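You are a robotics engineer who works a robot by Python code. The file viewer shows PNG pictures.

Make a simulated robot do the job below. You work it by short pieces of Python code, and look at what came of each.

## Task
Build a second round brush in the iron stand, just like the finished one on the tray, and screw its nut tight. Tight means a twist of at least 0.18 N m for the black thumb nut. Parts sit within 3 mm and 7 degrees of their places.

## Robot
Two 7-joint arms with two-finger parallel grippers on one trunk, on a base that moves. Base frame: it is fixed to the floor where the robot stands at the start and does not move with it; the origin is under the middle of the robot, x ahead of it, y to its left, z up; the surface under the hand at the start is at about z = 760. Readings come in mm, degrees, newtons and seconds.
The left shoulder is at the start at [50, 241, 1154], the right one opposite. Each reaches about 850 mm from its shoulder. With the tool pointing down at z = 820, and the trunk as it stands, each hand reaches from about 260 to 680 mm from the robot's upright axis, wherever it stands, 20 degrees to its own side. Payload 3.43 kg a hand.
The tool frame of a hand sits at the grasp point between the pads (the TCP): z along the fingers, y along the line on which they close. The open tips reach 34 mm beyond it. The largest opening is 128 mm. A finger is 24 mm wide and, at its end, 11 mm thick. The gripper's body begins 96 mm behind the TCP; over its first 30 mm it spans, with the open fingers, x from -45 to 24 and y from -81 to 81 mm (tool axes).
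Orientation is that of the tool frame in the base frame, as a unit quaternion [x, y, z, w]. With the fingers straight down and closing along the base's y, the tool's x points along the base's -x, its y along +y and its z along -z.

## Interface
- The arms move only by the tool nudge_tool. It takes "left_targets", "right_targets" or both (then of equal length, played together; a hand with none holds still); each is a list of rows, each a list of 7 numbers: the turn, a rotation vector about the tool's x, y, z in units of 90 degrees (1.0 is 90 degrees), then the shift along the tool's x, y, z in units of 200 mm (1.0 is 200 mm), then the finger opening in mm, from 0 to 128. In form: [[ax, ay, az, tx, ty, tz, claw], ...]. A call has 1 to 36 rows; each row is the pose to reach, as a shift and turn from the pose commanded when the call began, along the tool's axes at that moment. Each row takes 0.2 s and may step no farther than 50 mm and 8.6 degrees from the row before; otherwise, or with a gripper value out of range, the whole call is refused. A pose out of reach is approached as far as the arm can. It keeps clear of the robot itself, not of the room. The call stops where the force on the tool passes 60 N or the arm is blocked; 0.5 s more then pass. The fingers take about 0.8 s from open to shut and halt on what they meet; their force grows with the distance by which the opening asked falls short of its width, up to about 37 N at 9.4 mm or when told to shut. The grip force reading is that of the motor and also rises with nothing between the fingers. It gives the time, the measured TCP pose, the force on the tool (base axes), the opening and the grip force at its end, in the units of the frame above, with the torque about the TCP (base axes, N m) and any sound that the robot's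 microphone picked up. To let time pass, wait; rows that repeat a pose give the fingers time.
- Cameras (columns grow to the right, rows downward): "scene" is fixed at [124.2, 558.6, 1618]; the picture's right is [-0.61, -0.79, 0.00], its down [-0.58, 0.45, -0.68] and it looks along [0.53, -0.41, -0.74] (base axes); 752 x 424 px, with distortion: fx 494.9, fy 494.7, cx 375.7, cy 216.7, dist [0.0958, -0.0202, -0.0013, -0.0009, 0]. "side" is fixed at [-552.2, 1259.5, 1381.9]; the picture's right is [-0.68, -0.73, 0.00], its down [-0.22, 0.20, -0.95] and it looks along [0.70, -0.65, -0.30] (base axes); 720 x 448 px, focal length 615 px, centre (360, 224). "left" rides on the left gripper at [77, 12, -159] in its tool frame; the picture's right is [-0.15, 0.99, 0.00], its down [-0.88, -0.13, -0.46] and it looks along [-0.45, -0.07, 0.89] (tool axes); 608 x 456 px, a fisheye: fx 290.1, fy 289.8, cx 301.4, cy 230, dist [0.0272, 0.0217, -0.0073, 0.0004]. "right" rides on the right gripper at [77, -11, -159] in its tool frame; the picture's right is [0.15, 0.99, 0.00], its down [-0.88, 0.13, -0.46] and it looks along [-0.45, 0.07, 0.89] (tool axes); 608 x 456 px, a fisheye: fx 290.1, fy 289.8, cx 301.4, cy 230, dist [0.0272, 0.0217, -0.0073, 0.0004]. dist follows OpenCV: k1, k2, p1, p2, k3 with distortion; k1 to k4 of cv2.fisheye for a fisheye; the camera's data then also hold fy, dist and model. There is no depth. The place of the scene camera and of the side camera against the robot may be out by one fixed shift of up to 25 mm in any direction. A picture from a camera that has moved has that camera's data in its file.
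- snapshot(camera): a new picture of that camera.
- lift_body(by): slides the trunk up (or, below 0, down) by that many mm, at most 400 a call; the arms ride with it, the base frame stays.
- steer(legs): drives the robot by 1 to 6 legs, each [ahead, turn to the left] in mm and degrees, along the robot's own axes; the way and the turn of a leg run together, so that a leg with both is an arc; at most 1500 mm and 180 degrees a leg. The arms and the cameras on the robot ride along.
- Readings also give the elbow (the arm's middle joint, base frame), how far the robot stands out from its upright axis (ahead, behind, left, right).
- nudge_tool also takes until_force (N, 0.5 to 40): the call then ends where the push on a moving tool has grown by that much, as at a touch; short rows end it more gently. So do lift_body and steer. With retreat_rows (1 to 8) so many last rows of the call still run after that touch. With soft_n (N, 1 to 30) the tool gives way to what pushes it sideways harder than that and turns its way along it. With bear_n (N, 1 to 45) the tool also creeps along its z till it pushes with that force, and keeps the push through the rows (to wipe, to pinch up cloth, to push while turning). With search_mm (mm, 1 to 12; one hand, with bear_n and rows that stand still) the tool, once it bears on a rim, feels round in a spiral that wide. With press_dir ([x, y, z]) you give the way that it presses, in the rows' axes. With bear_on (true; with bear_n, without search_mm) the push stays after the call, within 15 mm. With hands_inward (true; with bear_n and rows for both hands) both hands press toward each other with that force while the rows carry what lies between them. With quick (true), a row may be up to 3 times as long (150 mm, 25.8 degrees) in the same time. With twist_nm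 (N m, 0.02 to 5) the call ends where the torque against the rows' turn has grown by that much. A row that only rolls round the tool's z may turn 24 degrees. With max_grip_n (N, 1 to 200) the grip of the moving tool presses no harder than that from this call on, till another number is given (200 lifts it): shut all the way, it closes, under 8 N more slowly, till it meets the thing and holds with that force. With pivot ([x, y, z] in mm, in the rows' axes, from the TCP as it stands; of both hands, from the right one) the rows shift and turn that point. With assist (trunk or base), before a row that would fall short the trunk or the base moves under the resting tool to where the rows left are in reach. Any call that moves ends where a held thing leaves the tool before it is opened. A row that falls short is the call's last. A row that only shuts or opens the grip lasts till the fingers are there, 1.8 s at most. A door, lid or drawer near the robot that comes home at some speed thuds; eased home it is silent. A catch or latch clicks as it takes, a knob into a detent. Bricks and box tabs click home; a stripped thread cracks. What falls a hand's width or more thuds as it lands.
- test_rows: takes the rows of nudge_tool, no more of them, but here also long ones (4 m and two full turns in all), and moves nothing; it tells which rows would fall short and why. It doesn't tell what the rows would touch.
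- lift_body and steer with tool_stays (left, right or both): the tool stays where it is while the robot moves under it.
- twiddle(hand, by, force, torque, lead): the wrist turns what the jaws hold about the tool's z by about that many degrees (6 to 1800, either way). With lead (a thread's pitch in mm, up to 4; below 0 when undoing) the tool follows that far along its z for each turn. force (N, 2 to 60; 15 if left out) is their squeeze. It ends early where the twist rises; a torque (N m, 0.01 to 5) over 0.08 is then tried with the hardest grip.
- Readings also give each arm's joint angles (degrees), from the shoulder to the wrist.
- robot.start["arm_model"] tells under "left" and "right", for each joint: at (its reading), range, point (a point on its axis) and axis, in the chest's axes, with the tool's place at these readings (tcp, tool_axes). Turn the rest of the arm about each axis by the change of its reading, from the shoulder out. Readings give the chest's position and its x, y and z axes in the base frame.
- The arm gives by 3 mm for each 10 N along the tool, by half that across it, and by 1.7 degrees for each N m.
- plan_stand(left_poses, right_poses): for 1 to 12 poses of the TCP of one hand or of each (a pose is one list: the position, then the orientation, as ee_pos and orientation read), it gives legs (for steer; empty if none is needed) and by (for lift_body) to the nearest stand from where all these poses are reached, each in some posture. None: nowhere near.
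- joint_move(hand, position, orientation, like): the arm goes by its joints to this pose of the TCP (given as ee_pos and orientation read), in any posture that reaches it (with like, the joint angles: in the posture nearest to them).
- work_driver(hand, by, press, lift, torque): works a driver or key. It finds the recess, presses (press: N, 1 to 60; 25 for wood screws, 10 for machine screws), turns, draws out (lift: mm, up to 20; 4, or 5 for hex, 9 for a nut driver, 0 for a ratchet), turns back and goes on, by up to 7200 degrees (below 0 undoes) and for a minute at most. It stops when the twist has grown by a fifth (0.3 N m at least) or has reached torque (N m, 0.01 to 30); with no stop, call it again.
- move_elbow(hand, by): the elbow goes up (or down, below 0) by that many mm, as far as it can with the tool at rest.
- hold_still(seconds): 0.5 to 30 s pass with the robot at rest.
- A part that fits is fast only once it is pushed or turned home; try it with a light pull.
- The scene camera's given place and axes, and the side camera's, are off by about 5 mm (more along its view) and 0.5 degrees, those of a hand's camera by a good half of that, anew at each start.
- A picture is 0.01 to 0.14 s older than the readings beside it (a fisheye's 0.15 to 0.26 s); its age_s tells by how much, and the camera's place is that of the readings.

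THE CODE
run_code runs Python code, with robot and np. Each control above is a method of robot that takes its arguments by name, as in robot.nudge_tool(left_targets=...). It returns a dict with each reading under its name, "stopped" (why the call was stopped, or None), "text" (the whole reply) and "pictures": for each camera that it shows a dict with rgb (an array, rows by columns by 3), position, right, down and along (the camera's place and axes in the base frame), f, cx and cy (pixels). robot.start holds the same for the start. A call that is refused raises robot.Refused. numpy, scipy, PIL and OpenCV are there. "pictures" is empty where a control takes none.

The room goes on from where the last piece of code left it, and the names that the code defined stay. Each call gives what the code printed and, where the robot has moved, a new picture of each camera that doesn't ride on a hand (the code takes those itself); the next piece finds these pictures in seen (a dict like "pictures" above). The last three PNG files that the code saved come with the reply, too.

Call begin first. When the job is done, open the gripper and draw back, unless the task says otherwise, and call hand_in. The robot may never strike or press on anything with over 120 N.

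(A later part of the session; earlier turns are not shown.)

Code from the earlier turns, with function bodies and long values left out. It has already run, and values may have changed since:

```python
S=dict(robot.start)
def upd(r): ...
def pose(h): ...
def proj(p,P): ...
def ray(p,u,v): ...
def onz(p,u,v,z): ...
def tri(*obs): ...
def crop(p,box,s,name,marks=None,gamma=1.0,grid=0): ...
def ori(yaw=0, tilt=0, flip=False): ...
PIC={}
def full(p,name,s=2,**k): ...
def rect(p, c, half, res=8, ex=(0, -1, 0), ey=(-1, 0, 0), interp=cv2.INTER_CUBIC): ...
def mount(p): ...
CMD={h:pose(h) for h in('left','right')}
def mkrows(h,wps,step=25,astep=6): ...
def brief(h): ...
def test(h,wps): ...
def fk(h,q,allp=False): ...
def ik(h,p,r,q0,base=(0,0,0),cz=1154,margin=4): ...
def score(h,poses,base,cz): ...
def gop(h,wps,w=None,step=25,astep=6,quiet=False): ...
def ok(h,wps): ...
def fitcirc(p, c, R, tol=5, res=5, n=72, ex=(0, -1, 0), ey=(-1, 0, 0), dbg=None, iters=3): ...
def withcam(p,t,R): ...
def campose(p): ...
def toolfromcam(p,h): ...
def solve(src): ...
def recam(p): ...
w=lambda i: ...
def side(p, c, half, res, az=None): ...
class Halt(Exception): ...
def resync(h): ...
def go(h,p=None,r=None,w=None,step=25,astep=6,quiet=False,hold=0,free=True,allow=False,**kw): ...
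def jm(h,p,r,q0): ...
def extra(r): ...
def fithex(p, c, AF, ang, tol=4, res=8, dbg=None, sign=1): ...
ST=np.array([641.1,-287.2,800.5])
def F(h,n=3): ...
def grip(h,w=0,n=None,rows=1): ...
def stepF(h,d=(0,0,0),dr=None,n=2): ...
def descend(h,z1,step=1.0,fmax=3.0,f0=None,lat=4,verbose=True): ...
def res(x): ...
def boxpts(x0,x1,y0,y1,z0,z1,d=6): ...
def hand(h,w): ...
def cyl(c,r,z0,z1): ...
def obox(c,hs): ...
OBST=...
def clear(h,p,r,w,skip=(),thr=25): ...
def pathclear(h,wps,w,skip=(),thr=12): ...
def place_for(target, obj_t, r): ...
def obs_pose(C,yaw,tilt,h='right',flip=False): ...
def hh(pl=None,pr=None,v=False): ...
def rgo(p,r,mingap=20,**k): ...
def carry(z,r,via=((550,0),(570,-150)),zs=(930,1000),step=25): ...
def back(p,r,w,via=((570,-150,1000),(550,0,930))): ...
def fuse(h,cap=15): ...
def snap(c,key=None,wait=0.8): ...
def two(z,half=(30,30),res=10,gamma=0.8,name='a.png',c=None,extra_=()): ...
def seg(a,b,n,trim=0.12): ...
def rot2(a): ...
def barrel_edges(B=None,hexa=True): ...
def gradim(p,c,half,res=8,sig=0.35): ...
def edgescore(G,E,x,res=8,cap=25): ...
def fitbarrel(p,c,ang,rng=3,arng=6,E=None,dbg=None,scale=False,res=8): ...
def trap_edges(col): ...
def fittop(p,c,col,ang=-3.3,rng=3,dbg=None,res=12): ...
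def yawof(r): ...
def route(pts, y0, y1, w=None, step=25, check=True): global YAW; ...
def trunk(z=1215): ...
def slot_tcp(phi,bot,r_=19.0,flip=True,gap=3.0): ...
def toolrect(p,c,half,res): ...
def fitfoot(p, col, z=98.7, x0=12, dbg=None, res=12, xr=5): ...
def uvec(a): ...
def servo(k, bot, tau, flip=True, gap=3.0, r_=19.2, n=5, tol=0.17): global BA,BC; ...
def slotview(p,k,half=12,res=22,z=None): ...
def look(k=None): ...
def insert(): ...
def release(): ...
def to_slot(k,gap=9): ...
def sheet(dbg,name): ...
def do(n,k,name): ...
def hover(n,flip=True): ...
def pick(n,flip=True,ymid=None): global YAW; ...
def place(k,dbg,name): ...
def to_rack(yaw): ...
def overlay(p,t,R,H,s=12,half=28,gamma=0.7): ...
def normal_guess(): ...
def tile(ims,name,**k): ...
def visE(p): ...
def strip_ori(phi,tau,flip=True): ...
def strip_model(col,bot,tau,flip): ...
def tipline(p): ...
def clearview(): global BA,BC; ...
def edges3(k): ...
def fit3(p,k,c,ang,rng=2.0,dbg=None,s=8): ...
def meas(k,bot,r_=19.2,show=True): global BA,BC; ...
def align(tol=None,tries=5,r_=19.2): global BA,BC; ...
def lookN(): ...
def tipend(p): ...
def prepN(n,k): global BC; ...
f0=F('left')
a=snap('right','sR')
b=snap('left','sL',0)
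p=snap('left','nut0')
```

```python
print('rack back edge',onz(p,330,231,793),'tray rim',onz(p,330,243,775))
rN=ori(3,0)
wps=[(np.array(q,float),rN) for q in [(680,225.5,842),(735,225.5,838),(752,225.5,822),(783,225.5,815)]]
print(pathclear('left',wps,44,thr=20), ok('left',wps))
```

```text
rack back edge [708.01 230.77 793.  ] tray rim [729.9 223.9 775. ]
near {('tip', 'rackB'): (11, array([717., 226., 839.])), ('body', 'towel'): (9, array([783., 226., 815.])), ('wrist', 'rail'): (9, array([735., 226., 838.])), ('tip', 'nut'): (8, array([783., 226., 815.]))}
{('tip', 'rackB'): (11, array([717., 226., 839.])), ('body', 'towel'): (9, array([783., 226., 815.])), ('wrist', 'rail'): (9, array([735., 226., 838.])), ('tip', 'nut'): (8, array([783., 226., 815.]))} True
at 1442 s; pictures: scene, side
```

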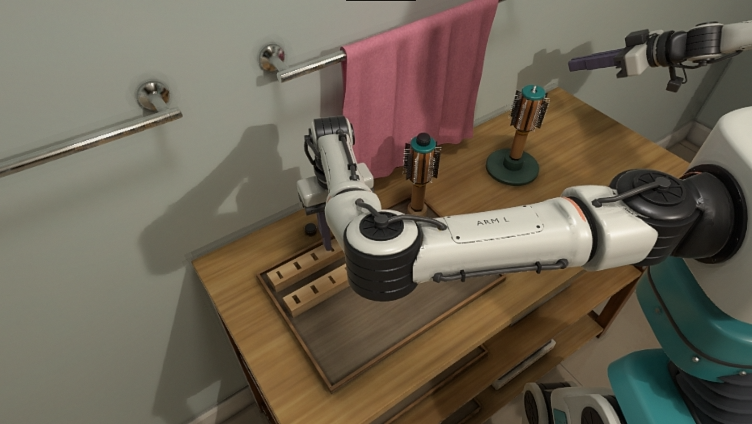

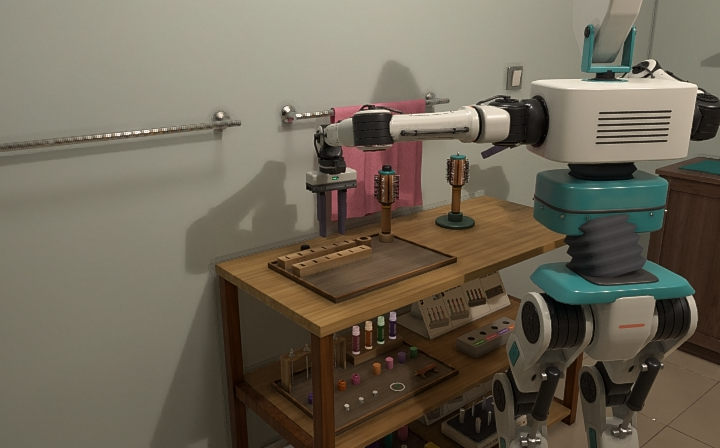

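```python
go('left',[680,225.5,842],rN,step=12,quiet=True);YAW=3
go('left',[728,225.5,835],rN,step=8,until_force=6)
p=snap('left','nut1');sd=snap('side','sd',0);sc=snap('scene','sc',0)
crop(sd,(270,90,400,280),6,'a.png')
crop(sc,(240,30,420,260),5,'b.png')
full(p,'c.png')
```

```text
left pos [728.1 225.1 834.9] -cmd [ 0.1 -0.4 -0.1] [0.11 0.23 0.21] F [0.5, -0.5, -0.4] T [-0.01, 0.0, -0.03] w 43.5 g 0.0 J [  85   85 -104   70   96  -73   21] stop None
at 1446 s; pictures: scene, side, a.png, b.png, c.png
```

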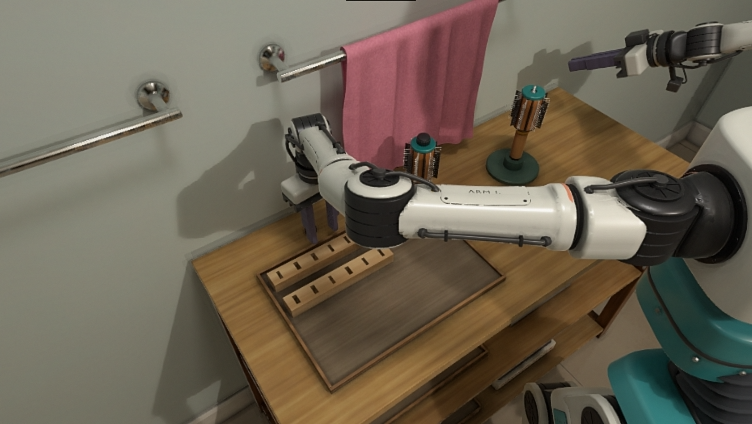

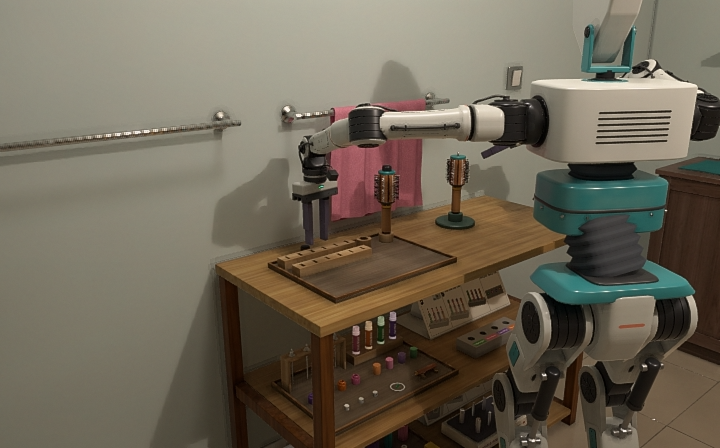

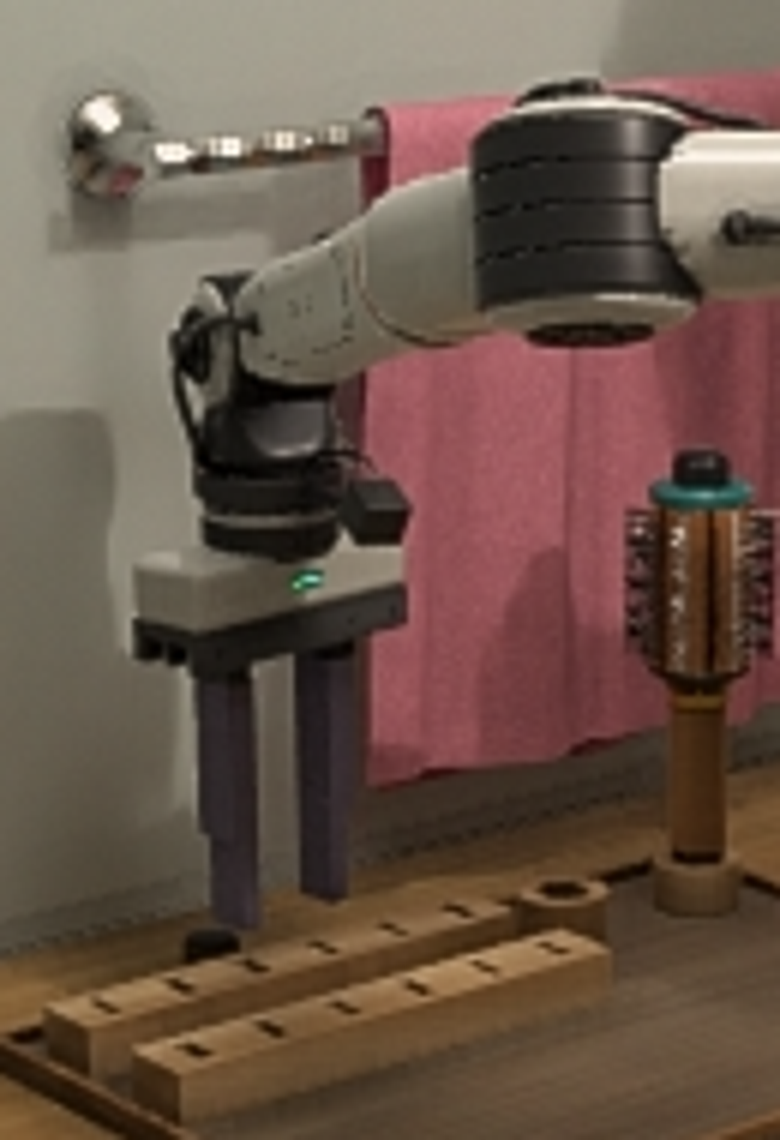

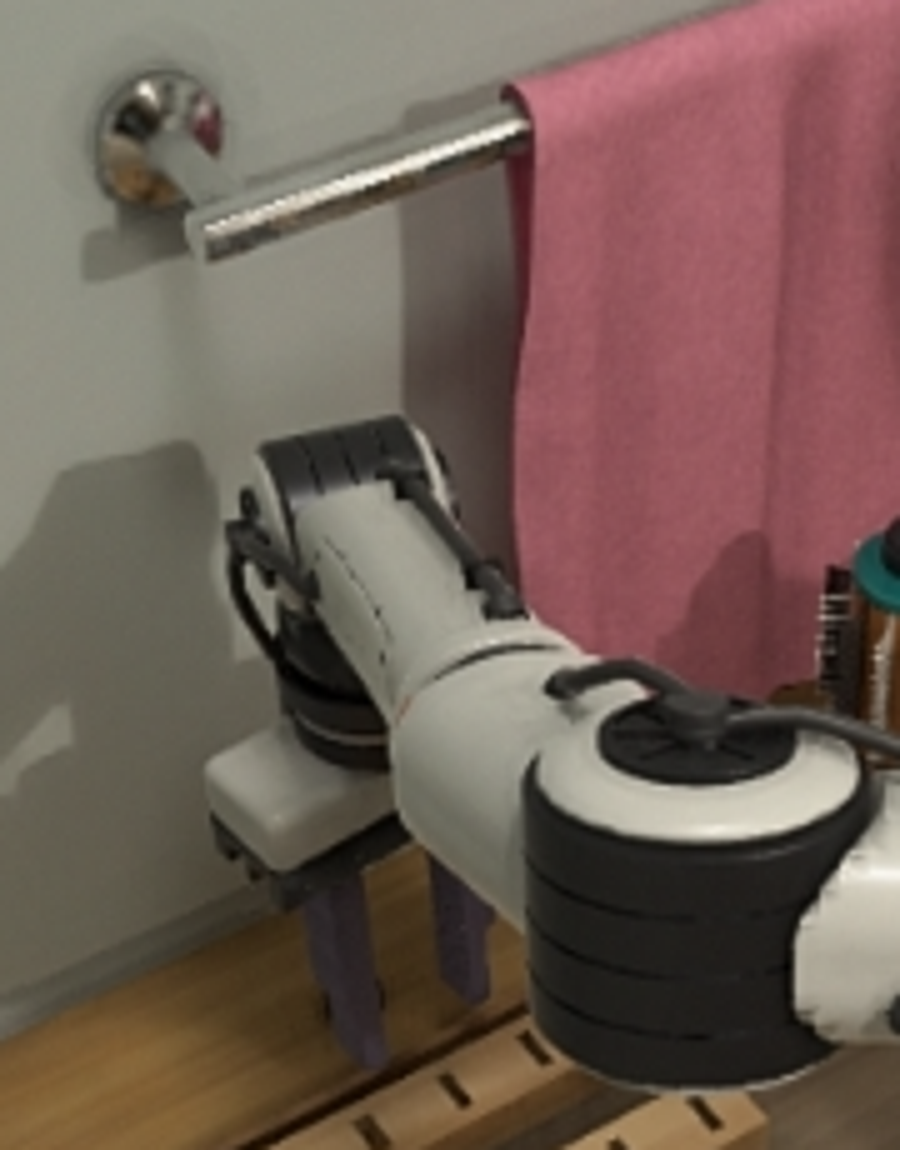

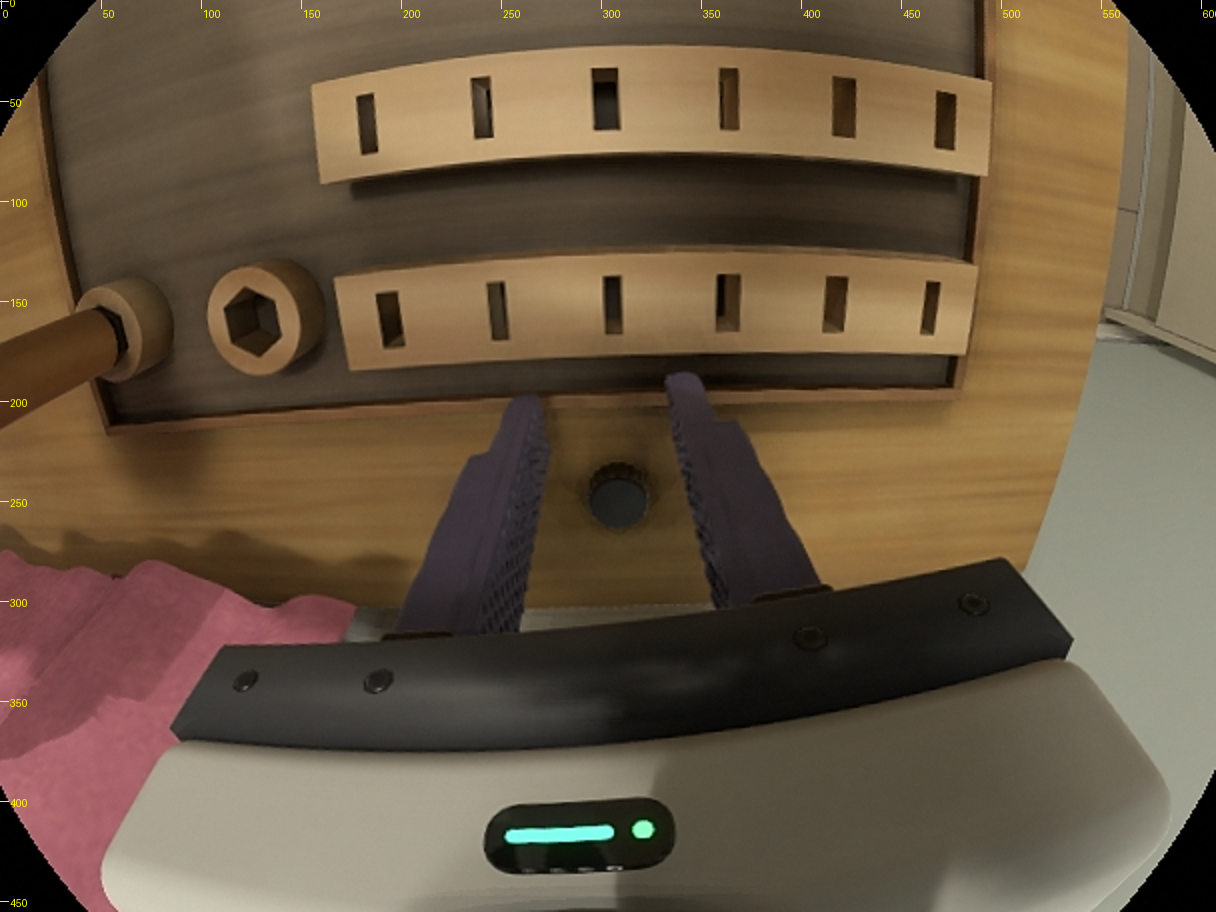

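```python
go('left',[748,225.5,826],rN,step=8,until_force=6,quiet=True)
go('left',[780,225.5,816],rN,step=8,until_force=6)
q=snap('left','nut2')
print(CMD['left'][0])
ims=[]
for pp in (PIC['nut1'],q):
    ims.append(rect(pp,(782,225.5,776),24,16))
tile(ims,'a.png',cols=2,gamma=0.45)
full(q,'b.png')
```

```text
left pos [779.7 225.  816.5] -cmd [-0.3 -0.5  0.5] [0.11 0.35 0.09] F [-0.2, -0.2, -0.1] T [-0.02, 0.0, 0.01] w 43.5 g 0.1 J [  86   72 -112   47  108  -71    9] stop None
[779.98 225.47 816.03]
at 1451 s; pictures: scene, side, a.png, b.png
```

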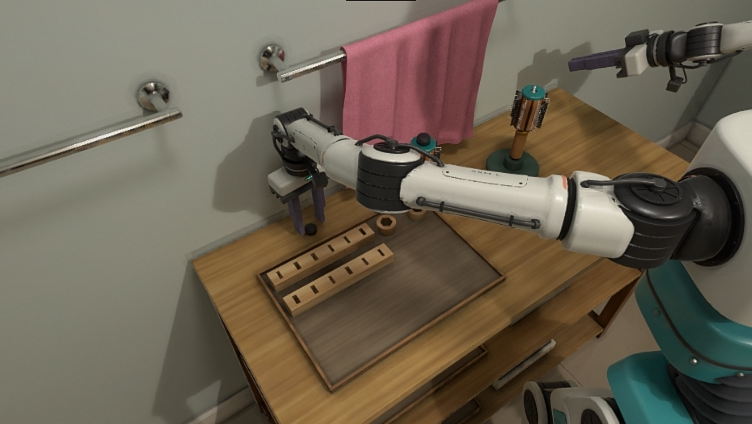

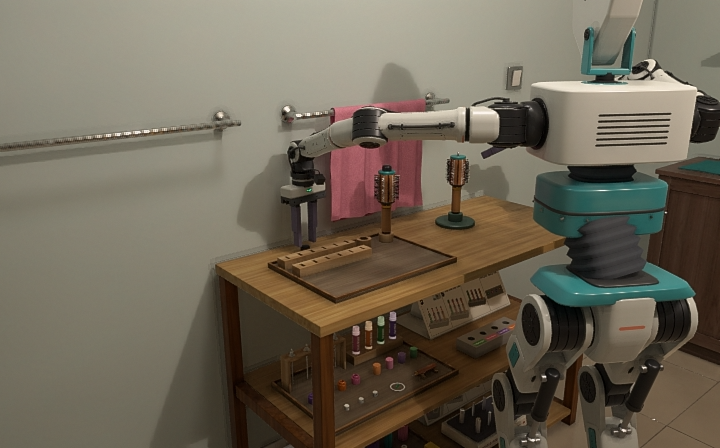

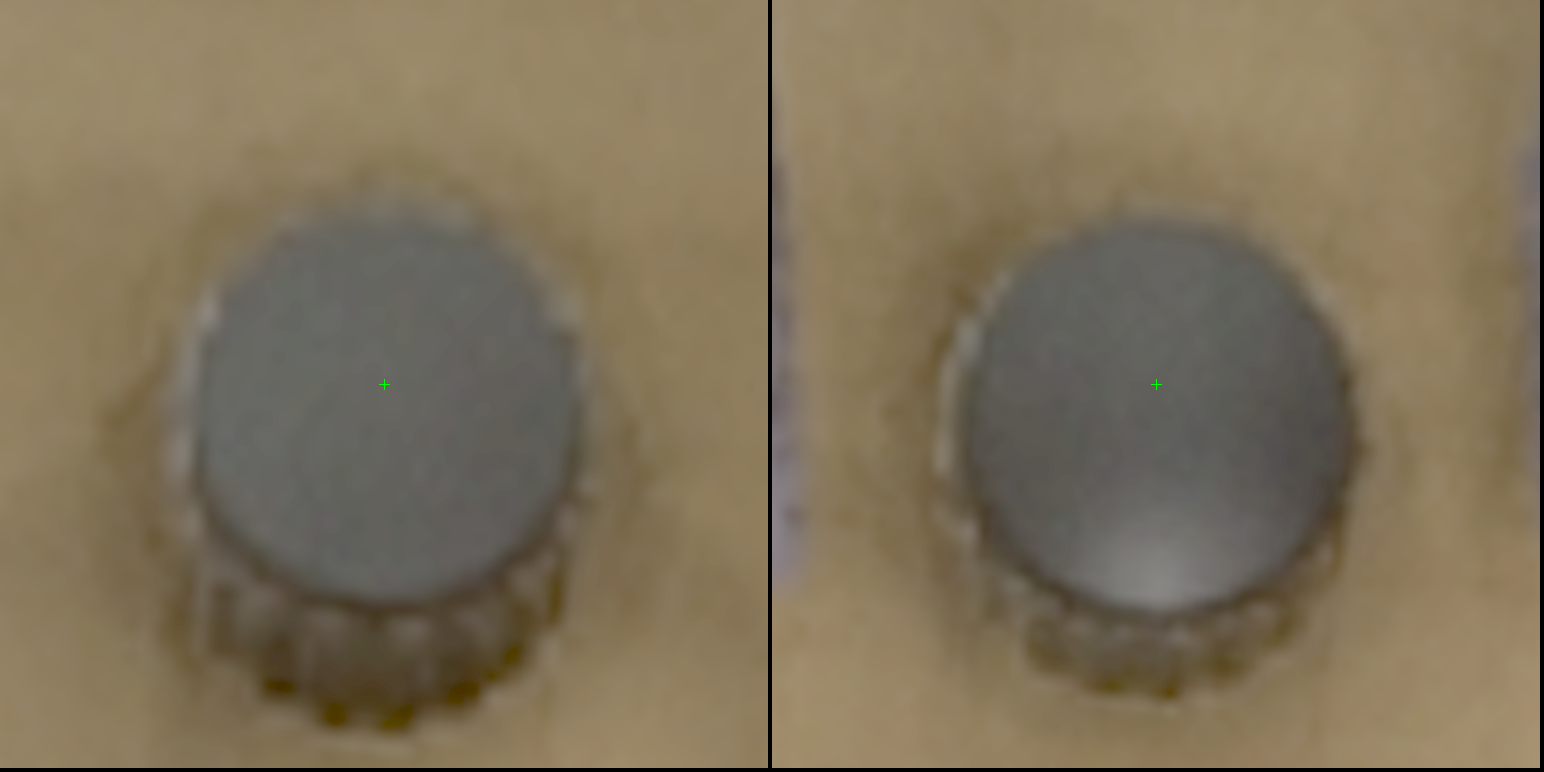

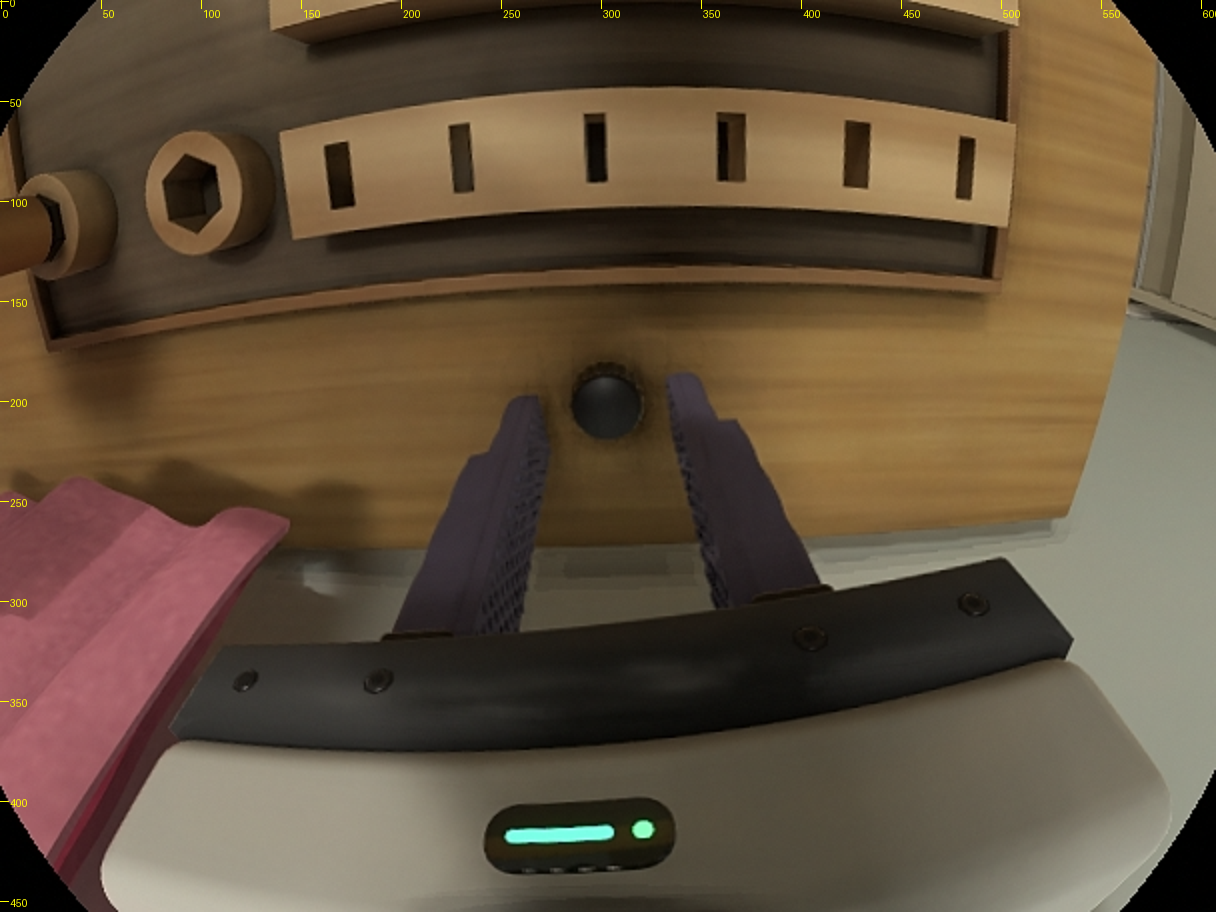

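```python
f0=F('left')
print(stepF('left',np.array([779.5,225.4,808])-CMD['left'][0])-f0)
f=descend('left',797.0,step=2,fmax=2.5,f0=f0)
q=snap('left','nut3')
for pp in (PIC['nut1'],PIC['nut2'],q):
    print([np.round(fitcirc(pp,np.array([779.7,225.4,z]),12.1,tol=1.2)[0],2) for z in (776,778)])
print(CMD['left'][0],pose('left')[0])
tile([rect(q,(CMD['left'][0][0],CMD['left'][0][1],777),36,14)],'a.png',cols=1,gamma=0.45)
```

```text
[ 0.87 -0.01  1.03]
[[806.0, -0.3, 0.5, 0.3], [804.0, -0.4, -0.0, 0.0], [802.0, -0.0, 0.5, -0.1], [800.0, -0.1, 0.8, -0.8], [798.0, -0.6, -0.7, -0.1], [797.0, 1.0, 0.2, 0.1]]
[array([781.  , 225.29, 776.  ]), array([779.82, 225.38, 778.  ])]
[array([780.25, 225.41, 776.  ]), array([779.45, 225.47, 778.  ])]
[array([780.32, 225.59, 776.  ]), array([779.43, 225.66, 778.  ])]
[779.5 225.4 797. ] [778.8 225.4 797.8]
at 1456 s; pictures: scene, side, a.png
```

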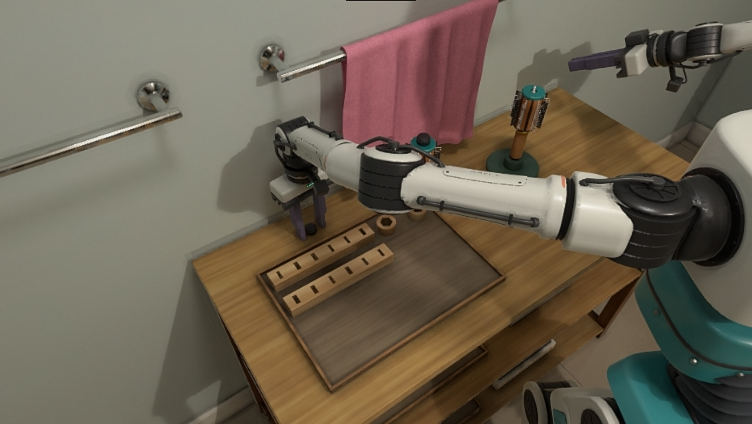

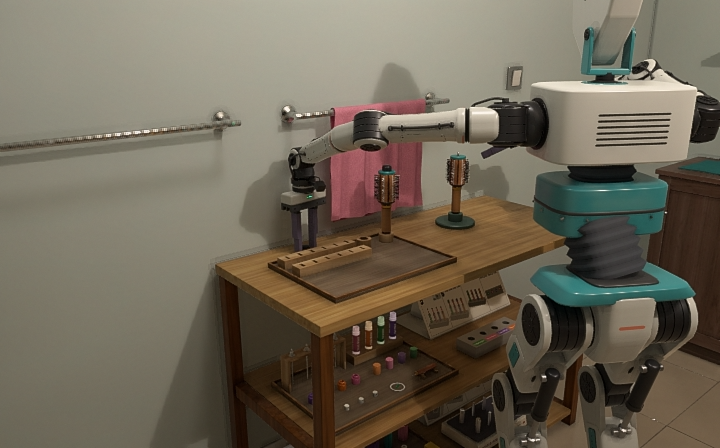

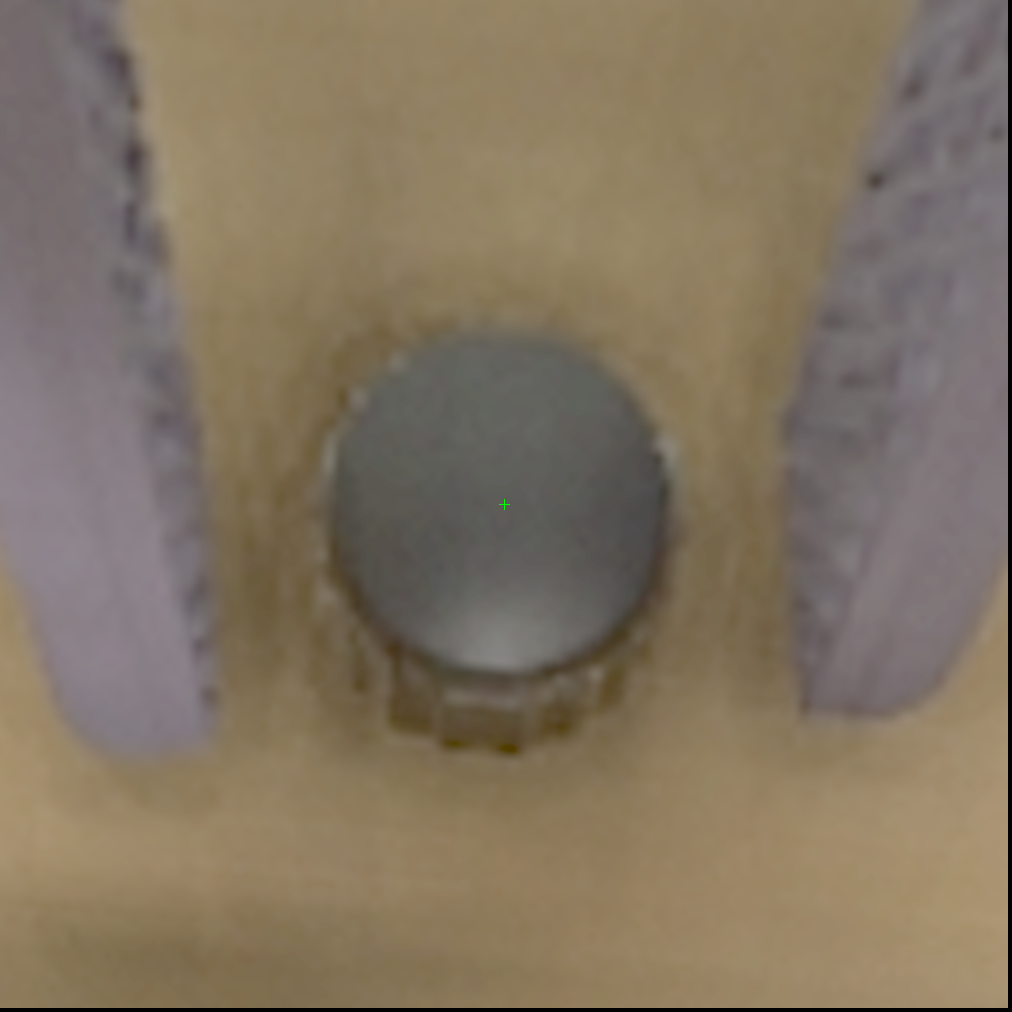

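```python
grip('left',0,n=20);zN=CMD['left'][0][2]
print(F('left')-f0)
q=snap('left','nut4');c1=CMD['left'][0]+[0,0,-19]
go('left',CMD['left'][0]+[0,0,14],step=5)
q2=snap('left','nut5');c2=CMD['left'][0]+[0,0,-19]
print(fitcirc(q,c1,12.1,tol=1.5),c1);print(fitcirc(q2,c2,12.1,tol=1.5),c2)
tile([rect(q,c1,26,14),rect(q2,c2,26,14)],'a.png',cols=2,gamma=0.45)
```

```text
left pos [779.6 226.3 796.7] -cmd [ 0.1  0.9 -0.3] [-0.23 -0.14  0.09] F [-0.4, 0.0, 0.3] T [0.0, 0.0, 0.02] w 26.4 g 18.1 J [  82   71 -112   46  110  -68    8] stop None
[-0.04  0.23  0.39]
left pos [779.5 226.  810.1] -cmd [ 0.   0.6 -0.9] [-0.23 -0.14  0.09] F [0.6, -0.1, 0.0] T [-0.02, 0.02, 0.02] w 26.4 g 17.7 J [  84   72 -111   47  108  -70   10] stop None
(array([779.5 , 225.36, 778.  ]), np.float64(12.097958263785426), np.float64(0.32953202748357135)) [779.5 225.4 778. ]
(array([779.52, 225.36, 792.  ]), np.float64(12.067528567526876), np.float64(0.20198478399597963)) [779.5 225.4 792. ]
at 1461 s; pictures: scene, side, a.png
```

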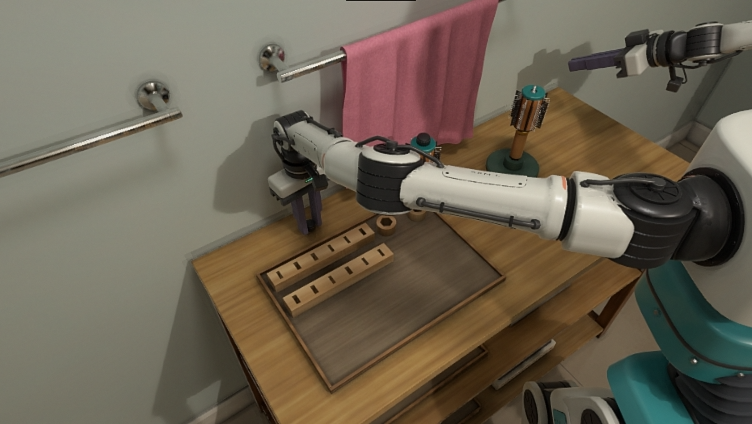

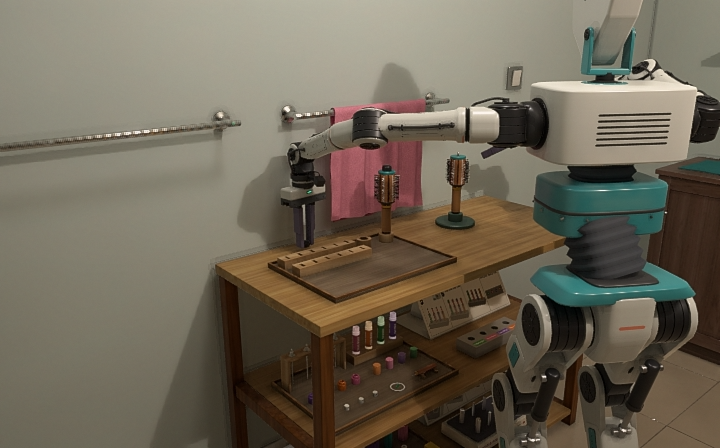

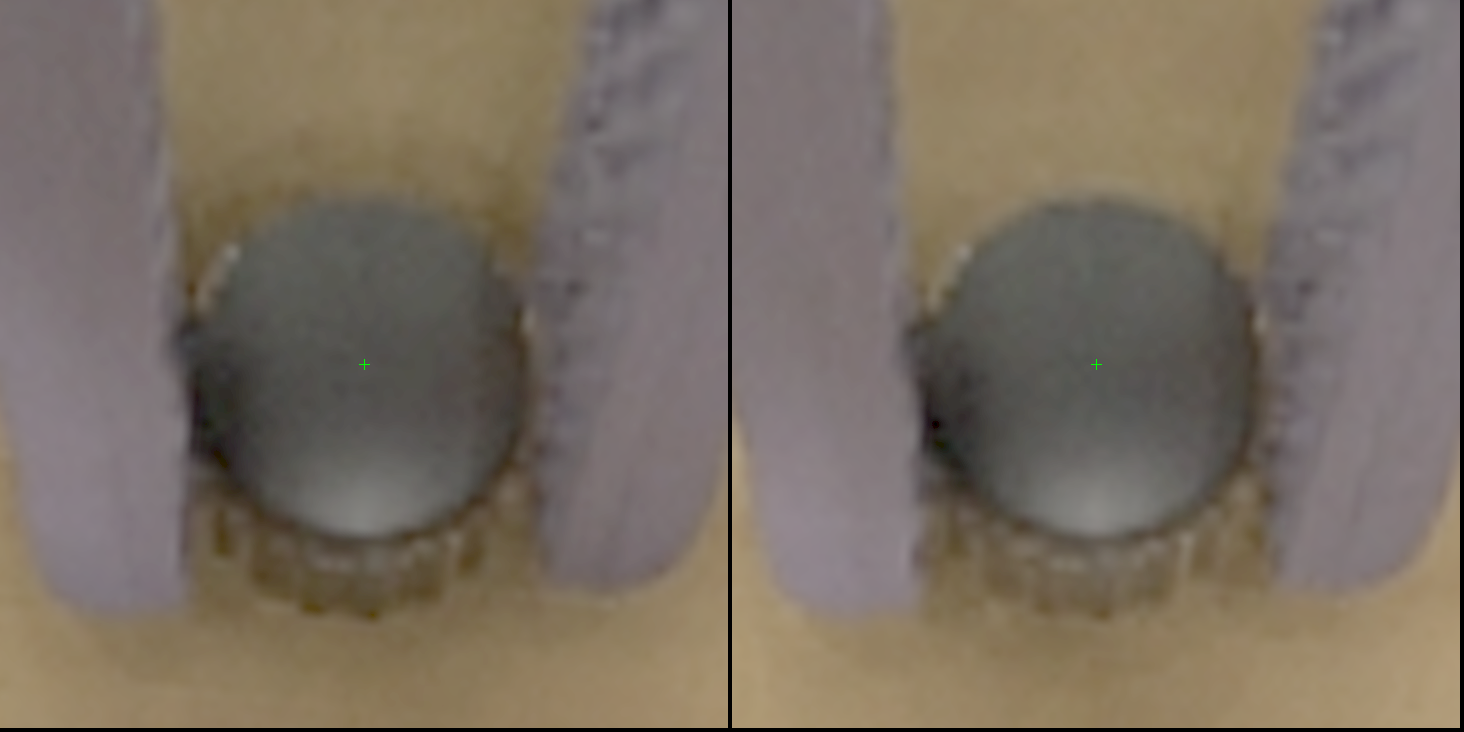

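```python
gop('left',[(np.array(q,float),rN) for q in [(778,225.5,822),(750,225.5,833),(730,225.5,843),(680,225.5,852)]],step=10,quiet=True)
route([(630,220,890),(570,200,945),(540,60,980),(550,-130,1040),(600,-240,1062),(640.8,-286.9,1062)],3,-35)
go('left',[640.8,-286.9,1048],step=5)
print([ (j['range']) for j in robot.start['arm_model']['left']['joints']] if 'joints' in robot.start['arm_model']['left'] else robot.start['arm_model']['left'])
for yw in range(-200,100,30): print(yw, round(hh((np.array([640.8,-286.9,1028]),ori(yw,0)),None)), [(n,o,round(d)) for n,o,d in clear('left',np.array([640.8,-286.9,1028]),ori(yw,0),36,(),30) if o not in('rod','barrel')])
a=snap('right','nR');b=snap('left','nL',0)
tile([side(a,(640.8,-286.9,1005),(30,28),14),rect(b,(640.8,-286.9,1029),(30,28),14)],'a.png',cols=2,gamma=0.7)
```

```text
left pos [ 640.1 -288.3 1047. ] -cmd [-0.7 -1.4 -1. ] [0.02 0.1  0.18] F [0.4, 1.5, 0.3] T [-0.03, -0.02, 0.01] w 26.4 g 17.8 J [  99   23  -82   61   92 -104   39] stop None
{'at': [-33.54, 131.11, 51.16, 116.43, 123.9, -83.29, 53.18], 'range': [[-66.0, 170.0], [-23.0, 147.0], [-147.0, 147.0], [2.0, 144.0], [-164.0, 164.0], [-115.0, 115.0], [-172.0, 172.0]], 'point': [[50.0, 176.7, 0.0], [50.0, 241.1, 0.0], [83.8, 311.2, 51.0], [179.5, 464.5, 172.7], [250.9, 397.2, 172.7], [372.6, 235.2, 149.0], [372.7, 235.2, 94.0]], 'axis': [[0.0, -1.0, 0.0], [0.8335, 0.0, -0.5525], [-0.3633, -0.7534, -0.5481], [0.3882, 0.4123, -0.8242], [-0.5968, 0.7939, 0.1161], [-0.7994, -0.6008, -0.0004], [-0.0008, 0.0004, 1.0]], 'slides': [False, False, False, False, False, False, False], 'tcp': [372.8, 235.1, -87.0], 'tool_axes': [[-1.0, -0.0019, -0.0008], [-0.0019, 1.0, -0.0004], [0.0008, -0.0004, -1.0]]}
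-200 86 [('cam', 'towel', 25), ('cam', 'rail', 25)]
-170 81 [('cam', 'towel', 21), ('cam', 'rail', 22)]
-140 105 [('cam', 'towel', 26), ('cam', 'rail', 27)]
-110 114 []
-80 89 []
-50 80 []
-20 86 []
10 91 []
40 104 []
70 100 []
at 1475 s; pictures: scene, side, a.png
```

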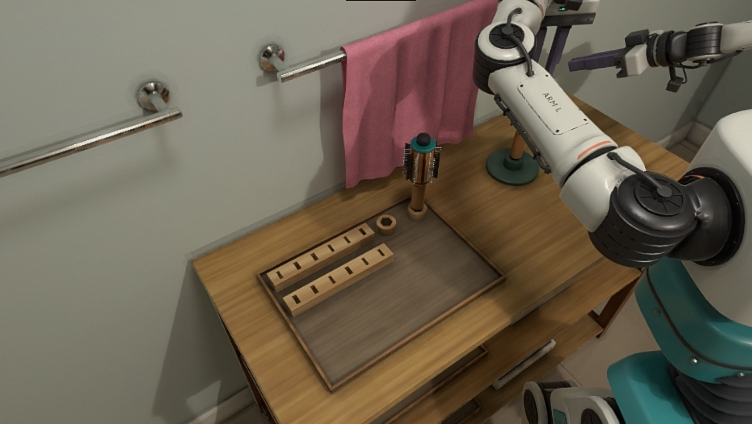

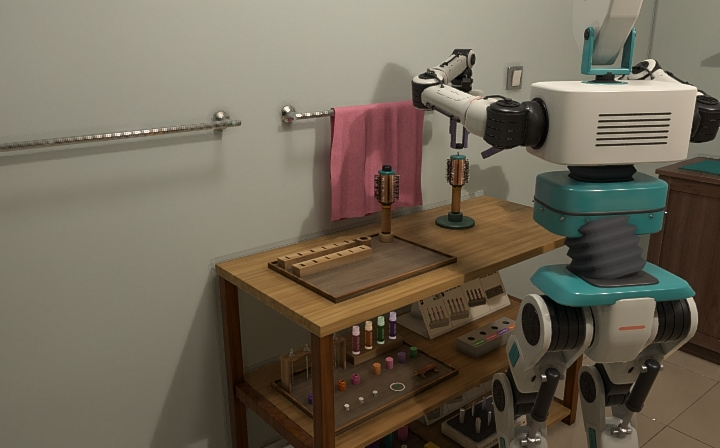

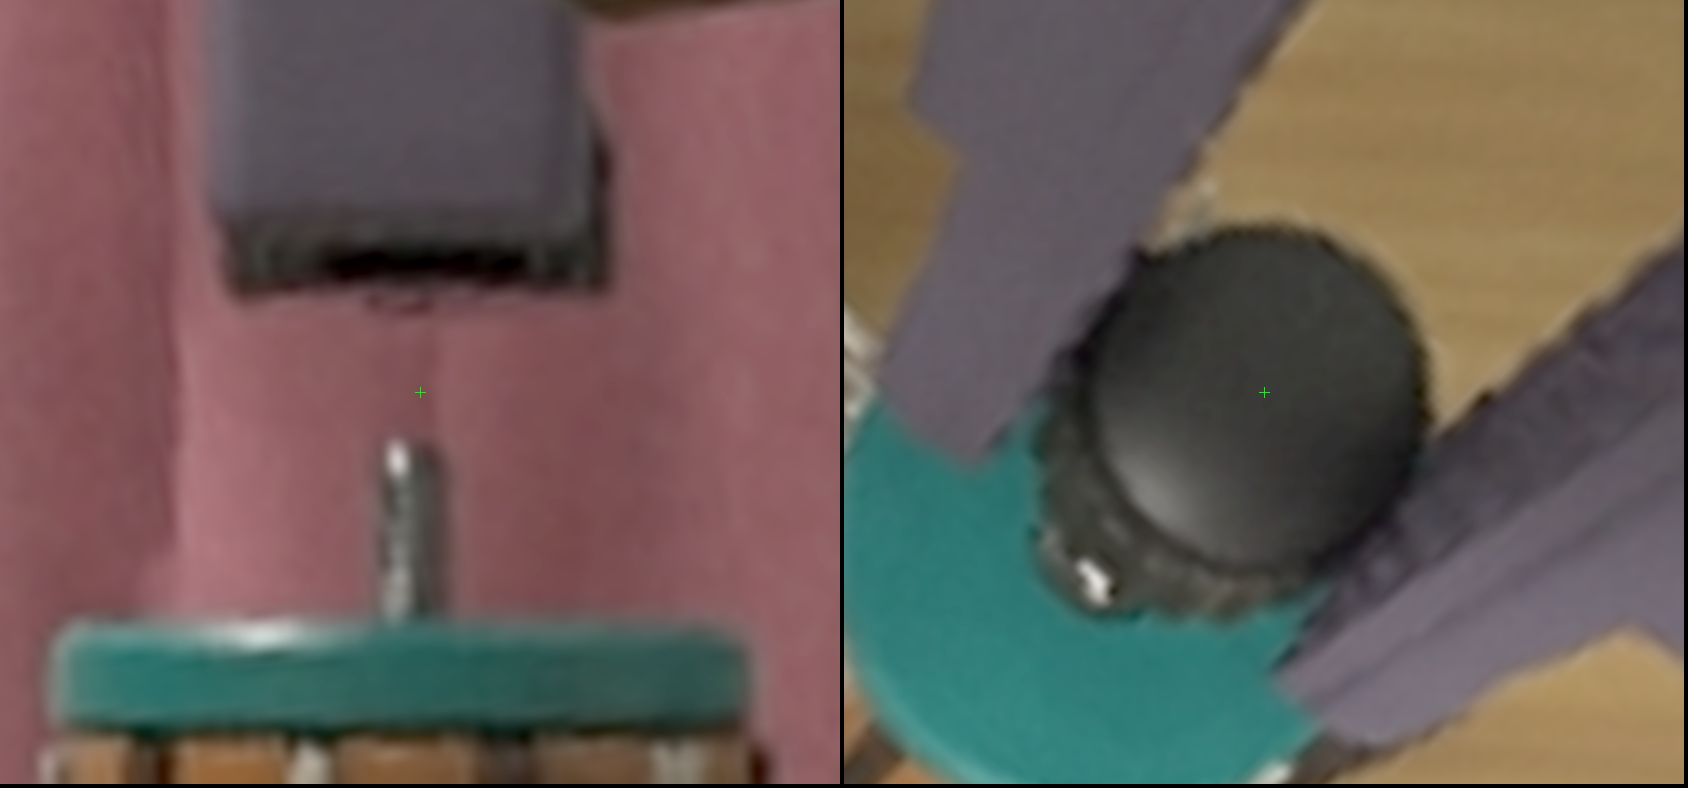

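```python
PN=np.array([640.8,-286.9,1048.])
ims=[side(a,(640.8,-286.9,1007),(24,22),14)]
go('left',PN,ori(-80,0),astep=8,quiet=True);go('left',PN,ori(-125,0),astep=8);YAW=-125
a1=snap('right','nR1');ims.append(side(a1,(640.8,-286.9,1007),(24,22),14))
go('left',PN,ori(-35,0),astep=8,quiet=True);go('left',PN,ori(55,0),astep=8);YAW=55
a2=snap('right','nR2');ims.append(side(a2,(640.8,-286.9,1007),(24,22),14))
tile(ims,'a.png',cols=3,gamma=0.7)
print(S['chest'] if 'chest' in S else [k for k in S.keys()])
```

```text
left pos [ 639.9 -287.9 1045.9] -cmd [-0.9 -1.  -2.1] [0.2  0.11 0.13] F [0.3, -0.2, -0.2] T [-0.02, 0.0, -0.02] w 26.4 g 17.2 J [  98   23  -81   61   90 -104  -52] stop None
left pos [ 640.2 -286.9 1048.9] -cmd [-0.6  0.   0.9] [ 0.06 -0.36 -0.33] F [0.4, 0.2, 0.6] T [-0.01, -0.02, 0.02] w 26.4 g 17.5 J [  98   23  -81   62   91 -104  128] stop None
['stopped', 'text', 't', 'left_ee_pos', 'left_orientation', 'left_force', 'left_ft_torque', 'left_width', 'left_grip_force', 'left_joint angles', 'left_elbow', 'right_ee_pos', 'right_orientation', 'right_force', 'right_ft_torque', 'right_width', 'right_grip_force', 'right_joint angles', 'right_elbow', 'trunk travel left (down, up)', 'robot x, y, heading', 'stands out', 'chest position', 'chest axes', 'pictures', 'arm_model', "right joints allow a turn about the tool's z of", 'left_mean force', 'right_mean force', 'left hand out of reach, approached as far as the arm can', "left joints allow a turn about the tool's z of"]
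at 1486 s; pictures: scene, side, a.png
```

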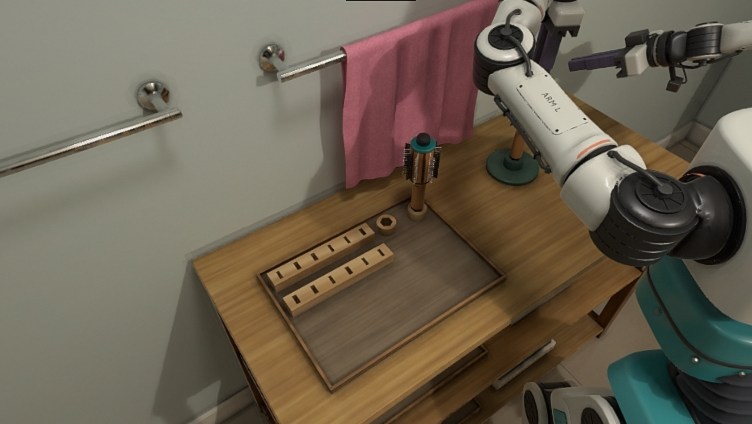

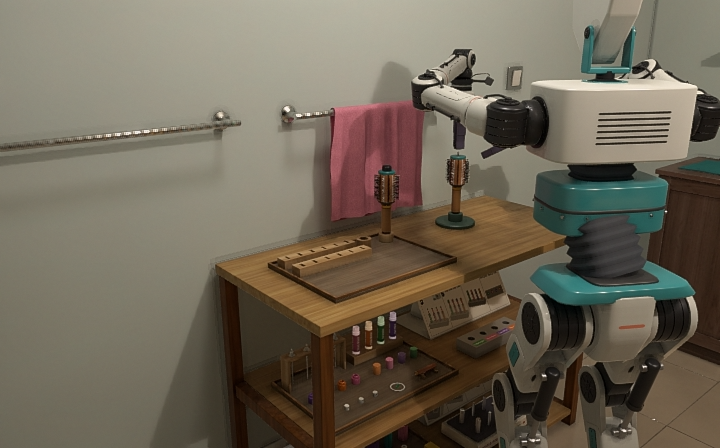

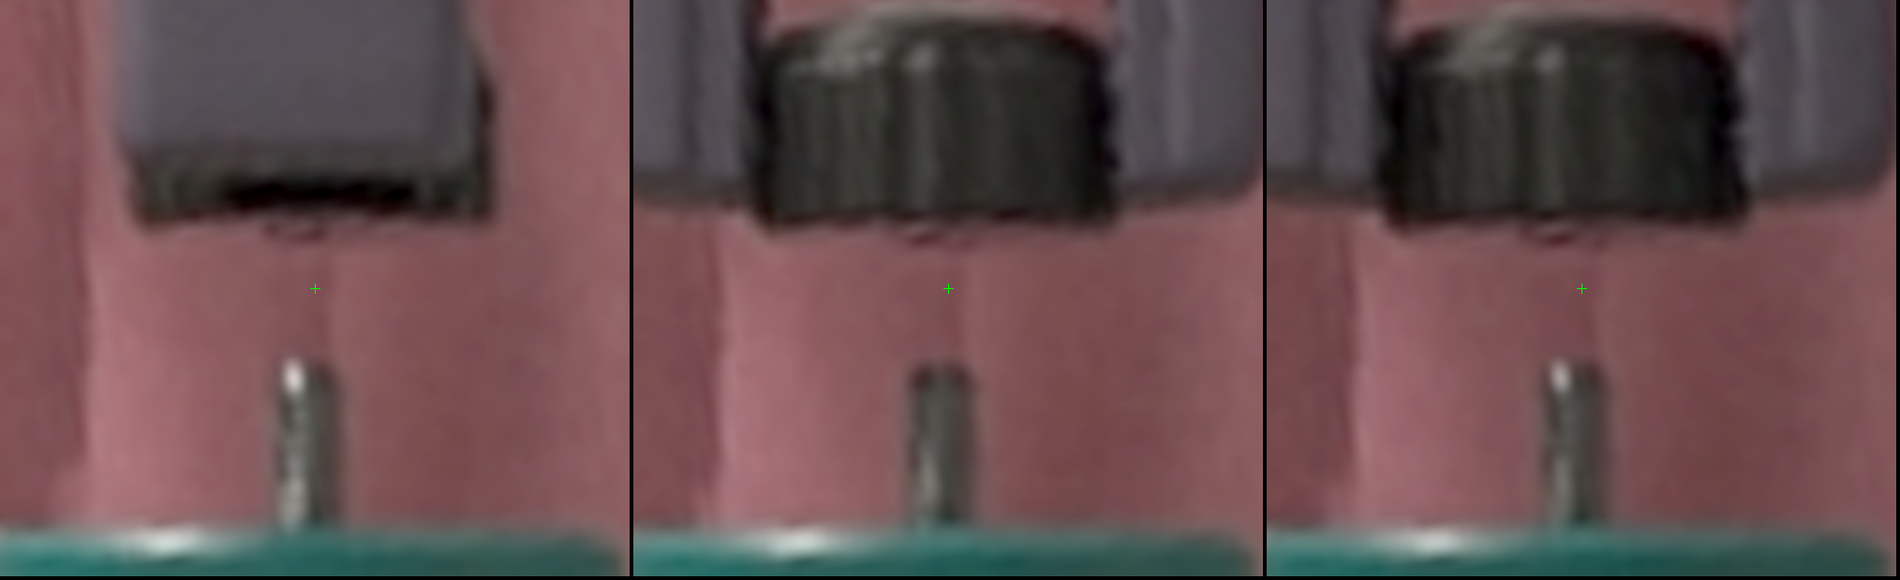

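```python
AX=np.array([641.2,-287.2]);ECC=0.9
def ntcp(yaw,z,ecc=None):
    e=ECC if ecc is None else ecc
    x=ori(yaw,0).apply([1,0,0]);return np.array([AX[0]+e*x[0],AX[1]+e*x[1],z])
f0=F('left')
print(stepF('left',ntcp(55,1043)-CMD['left'][0])-f0)
f=descend('left',1039,step=1,fmax=2,f0=f0)
a=snap('right','nR3')
f=descend('left',1026,step=0.7,fmax=2.5,f0=f0)
a1=snap('right','nR4');b=snap('left','nL4',0)
print(CMD['left'][0],f)
tile([side(a,(640.8,-286.9,1000),(28,24),12),side(a1,(640.8,-286.9,1000),(28,24),12)],'a.png',cols=2,gamma=0.7)
```

```text
[0.25 0.99 1.4 ]
[[1042.0, -0.4, -0.5, 0.8], [1041.0, -0.0, -0.5, 0.0], [1040.0, -1.0, 0.3, 0.9], [1039.0, 0.2, -0.6, -0.3]]
[[1037.6, 0.2, -0.4, 0.1], [1036.9, 0.6, 0.3, 0.8], [1036.2, -0.2, -0.1, 0.6], [1035.5, 0.2, -0.6, -0.9], [1034.8, 0.6, -0.3, 1.2], [1034.1, 0.4, -0.0, 0.2], [1033.4, 0.2, -0.8, -0.1], [1032.7, 0.4, 0.3, -0.1], [1032.0, 0.8, 0.3, 0.8], [1031.3, 0.8, 0.4, 0.1], [1030.6, 0.8, 0.2, 0.5], [1029.9, 0.2, 0.4, 1.0], [1029.2, 0.4, 0.4, 0.6], [1028.5, -0.2, -0.2, 2.6]]
[ 640.68 -287.94 1028.5 ] [-0.19 -0.24  2.58]
at 1500 s; pictures: scene, side, a.png
```

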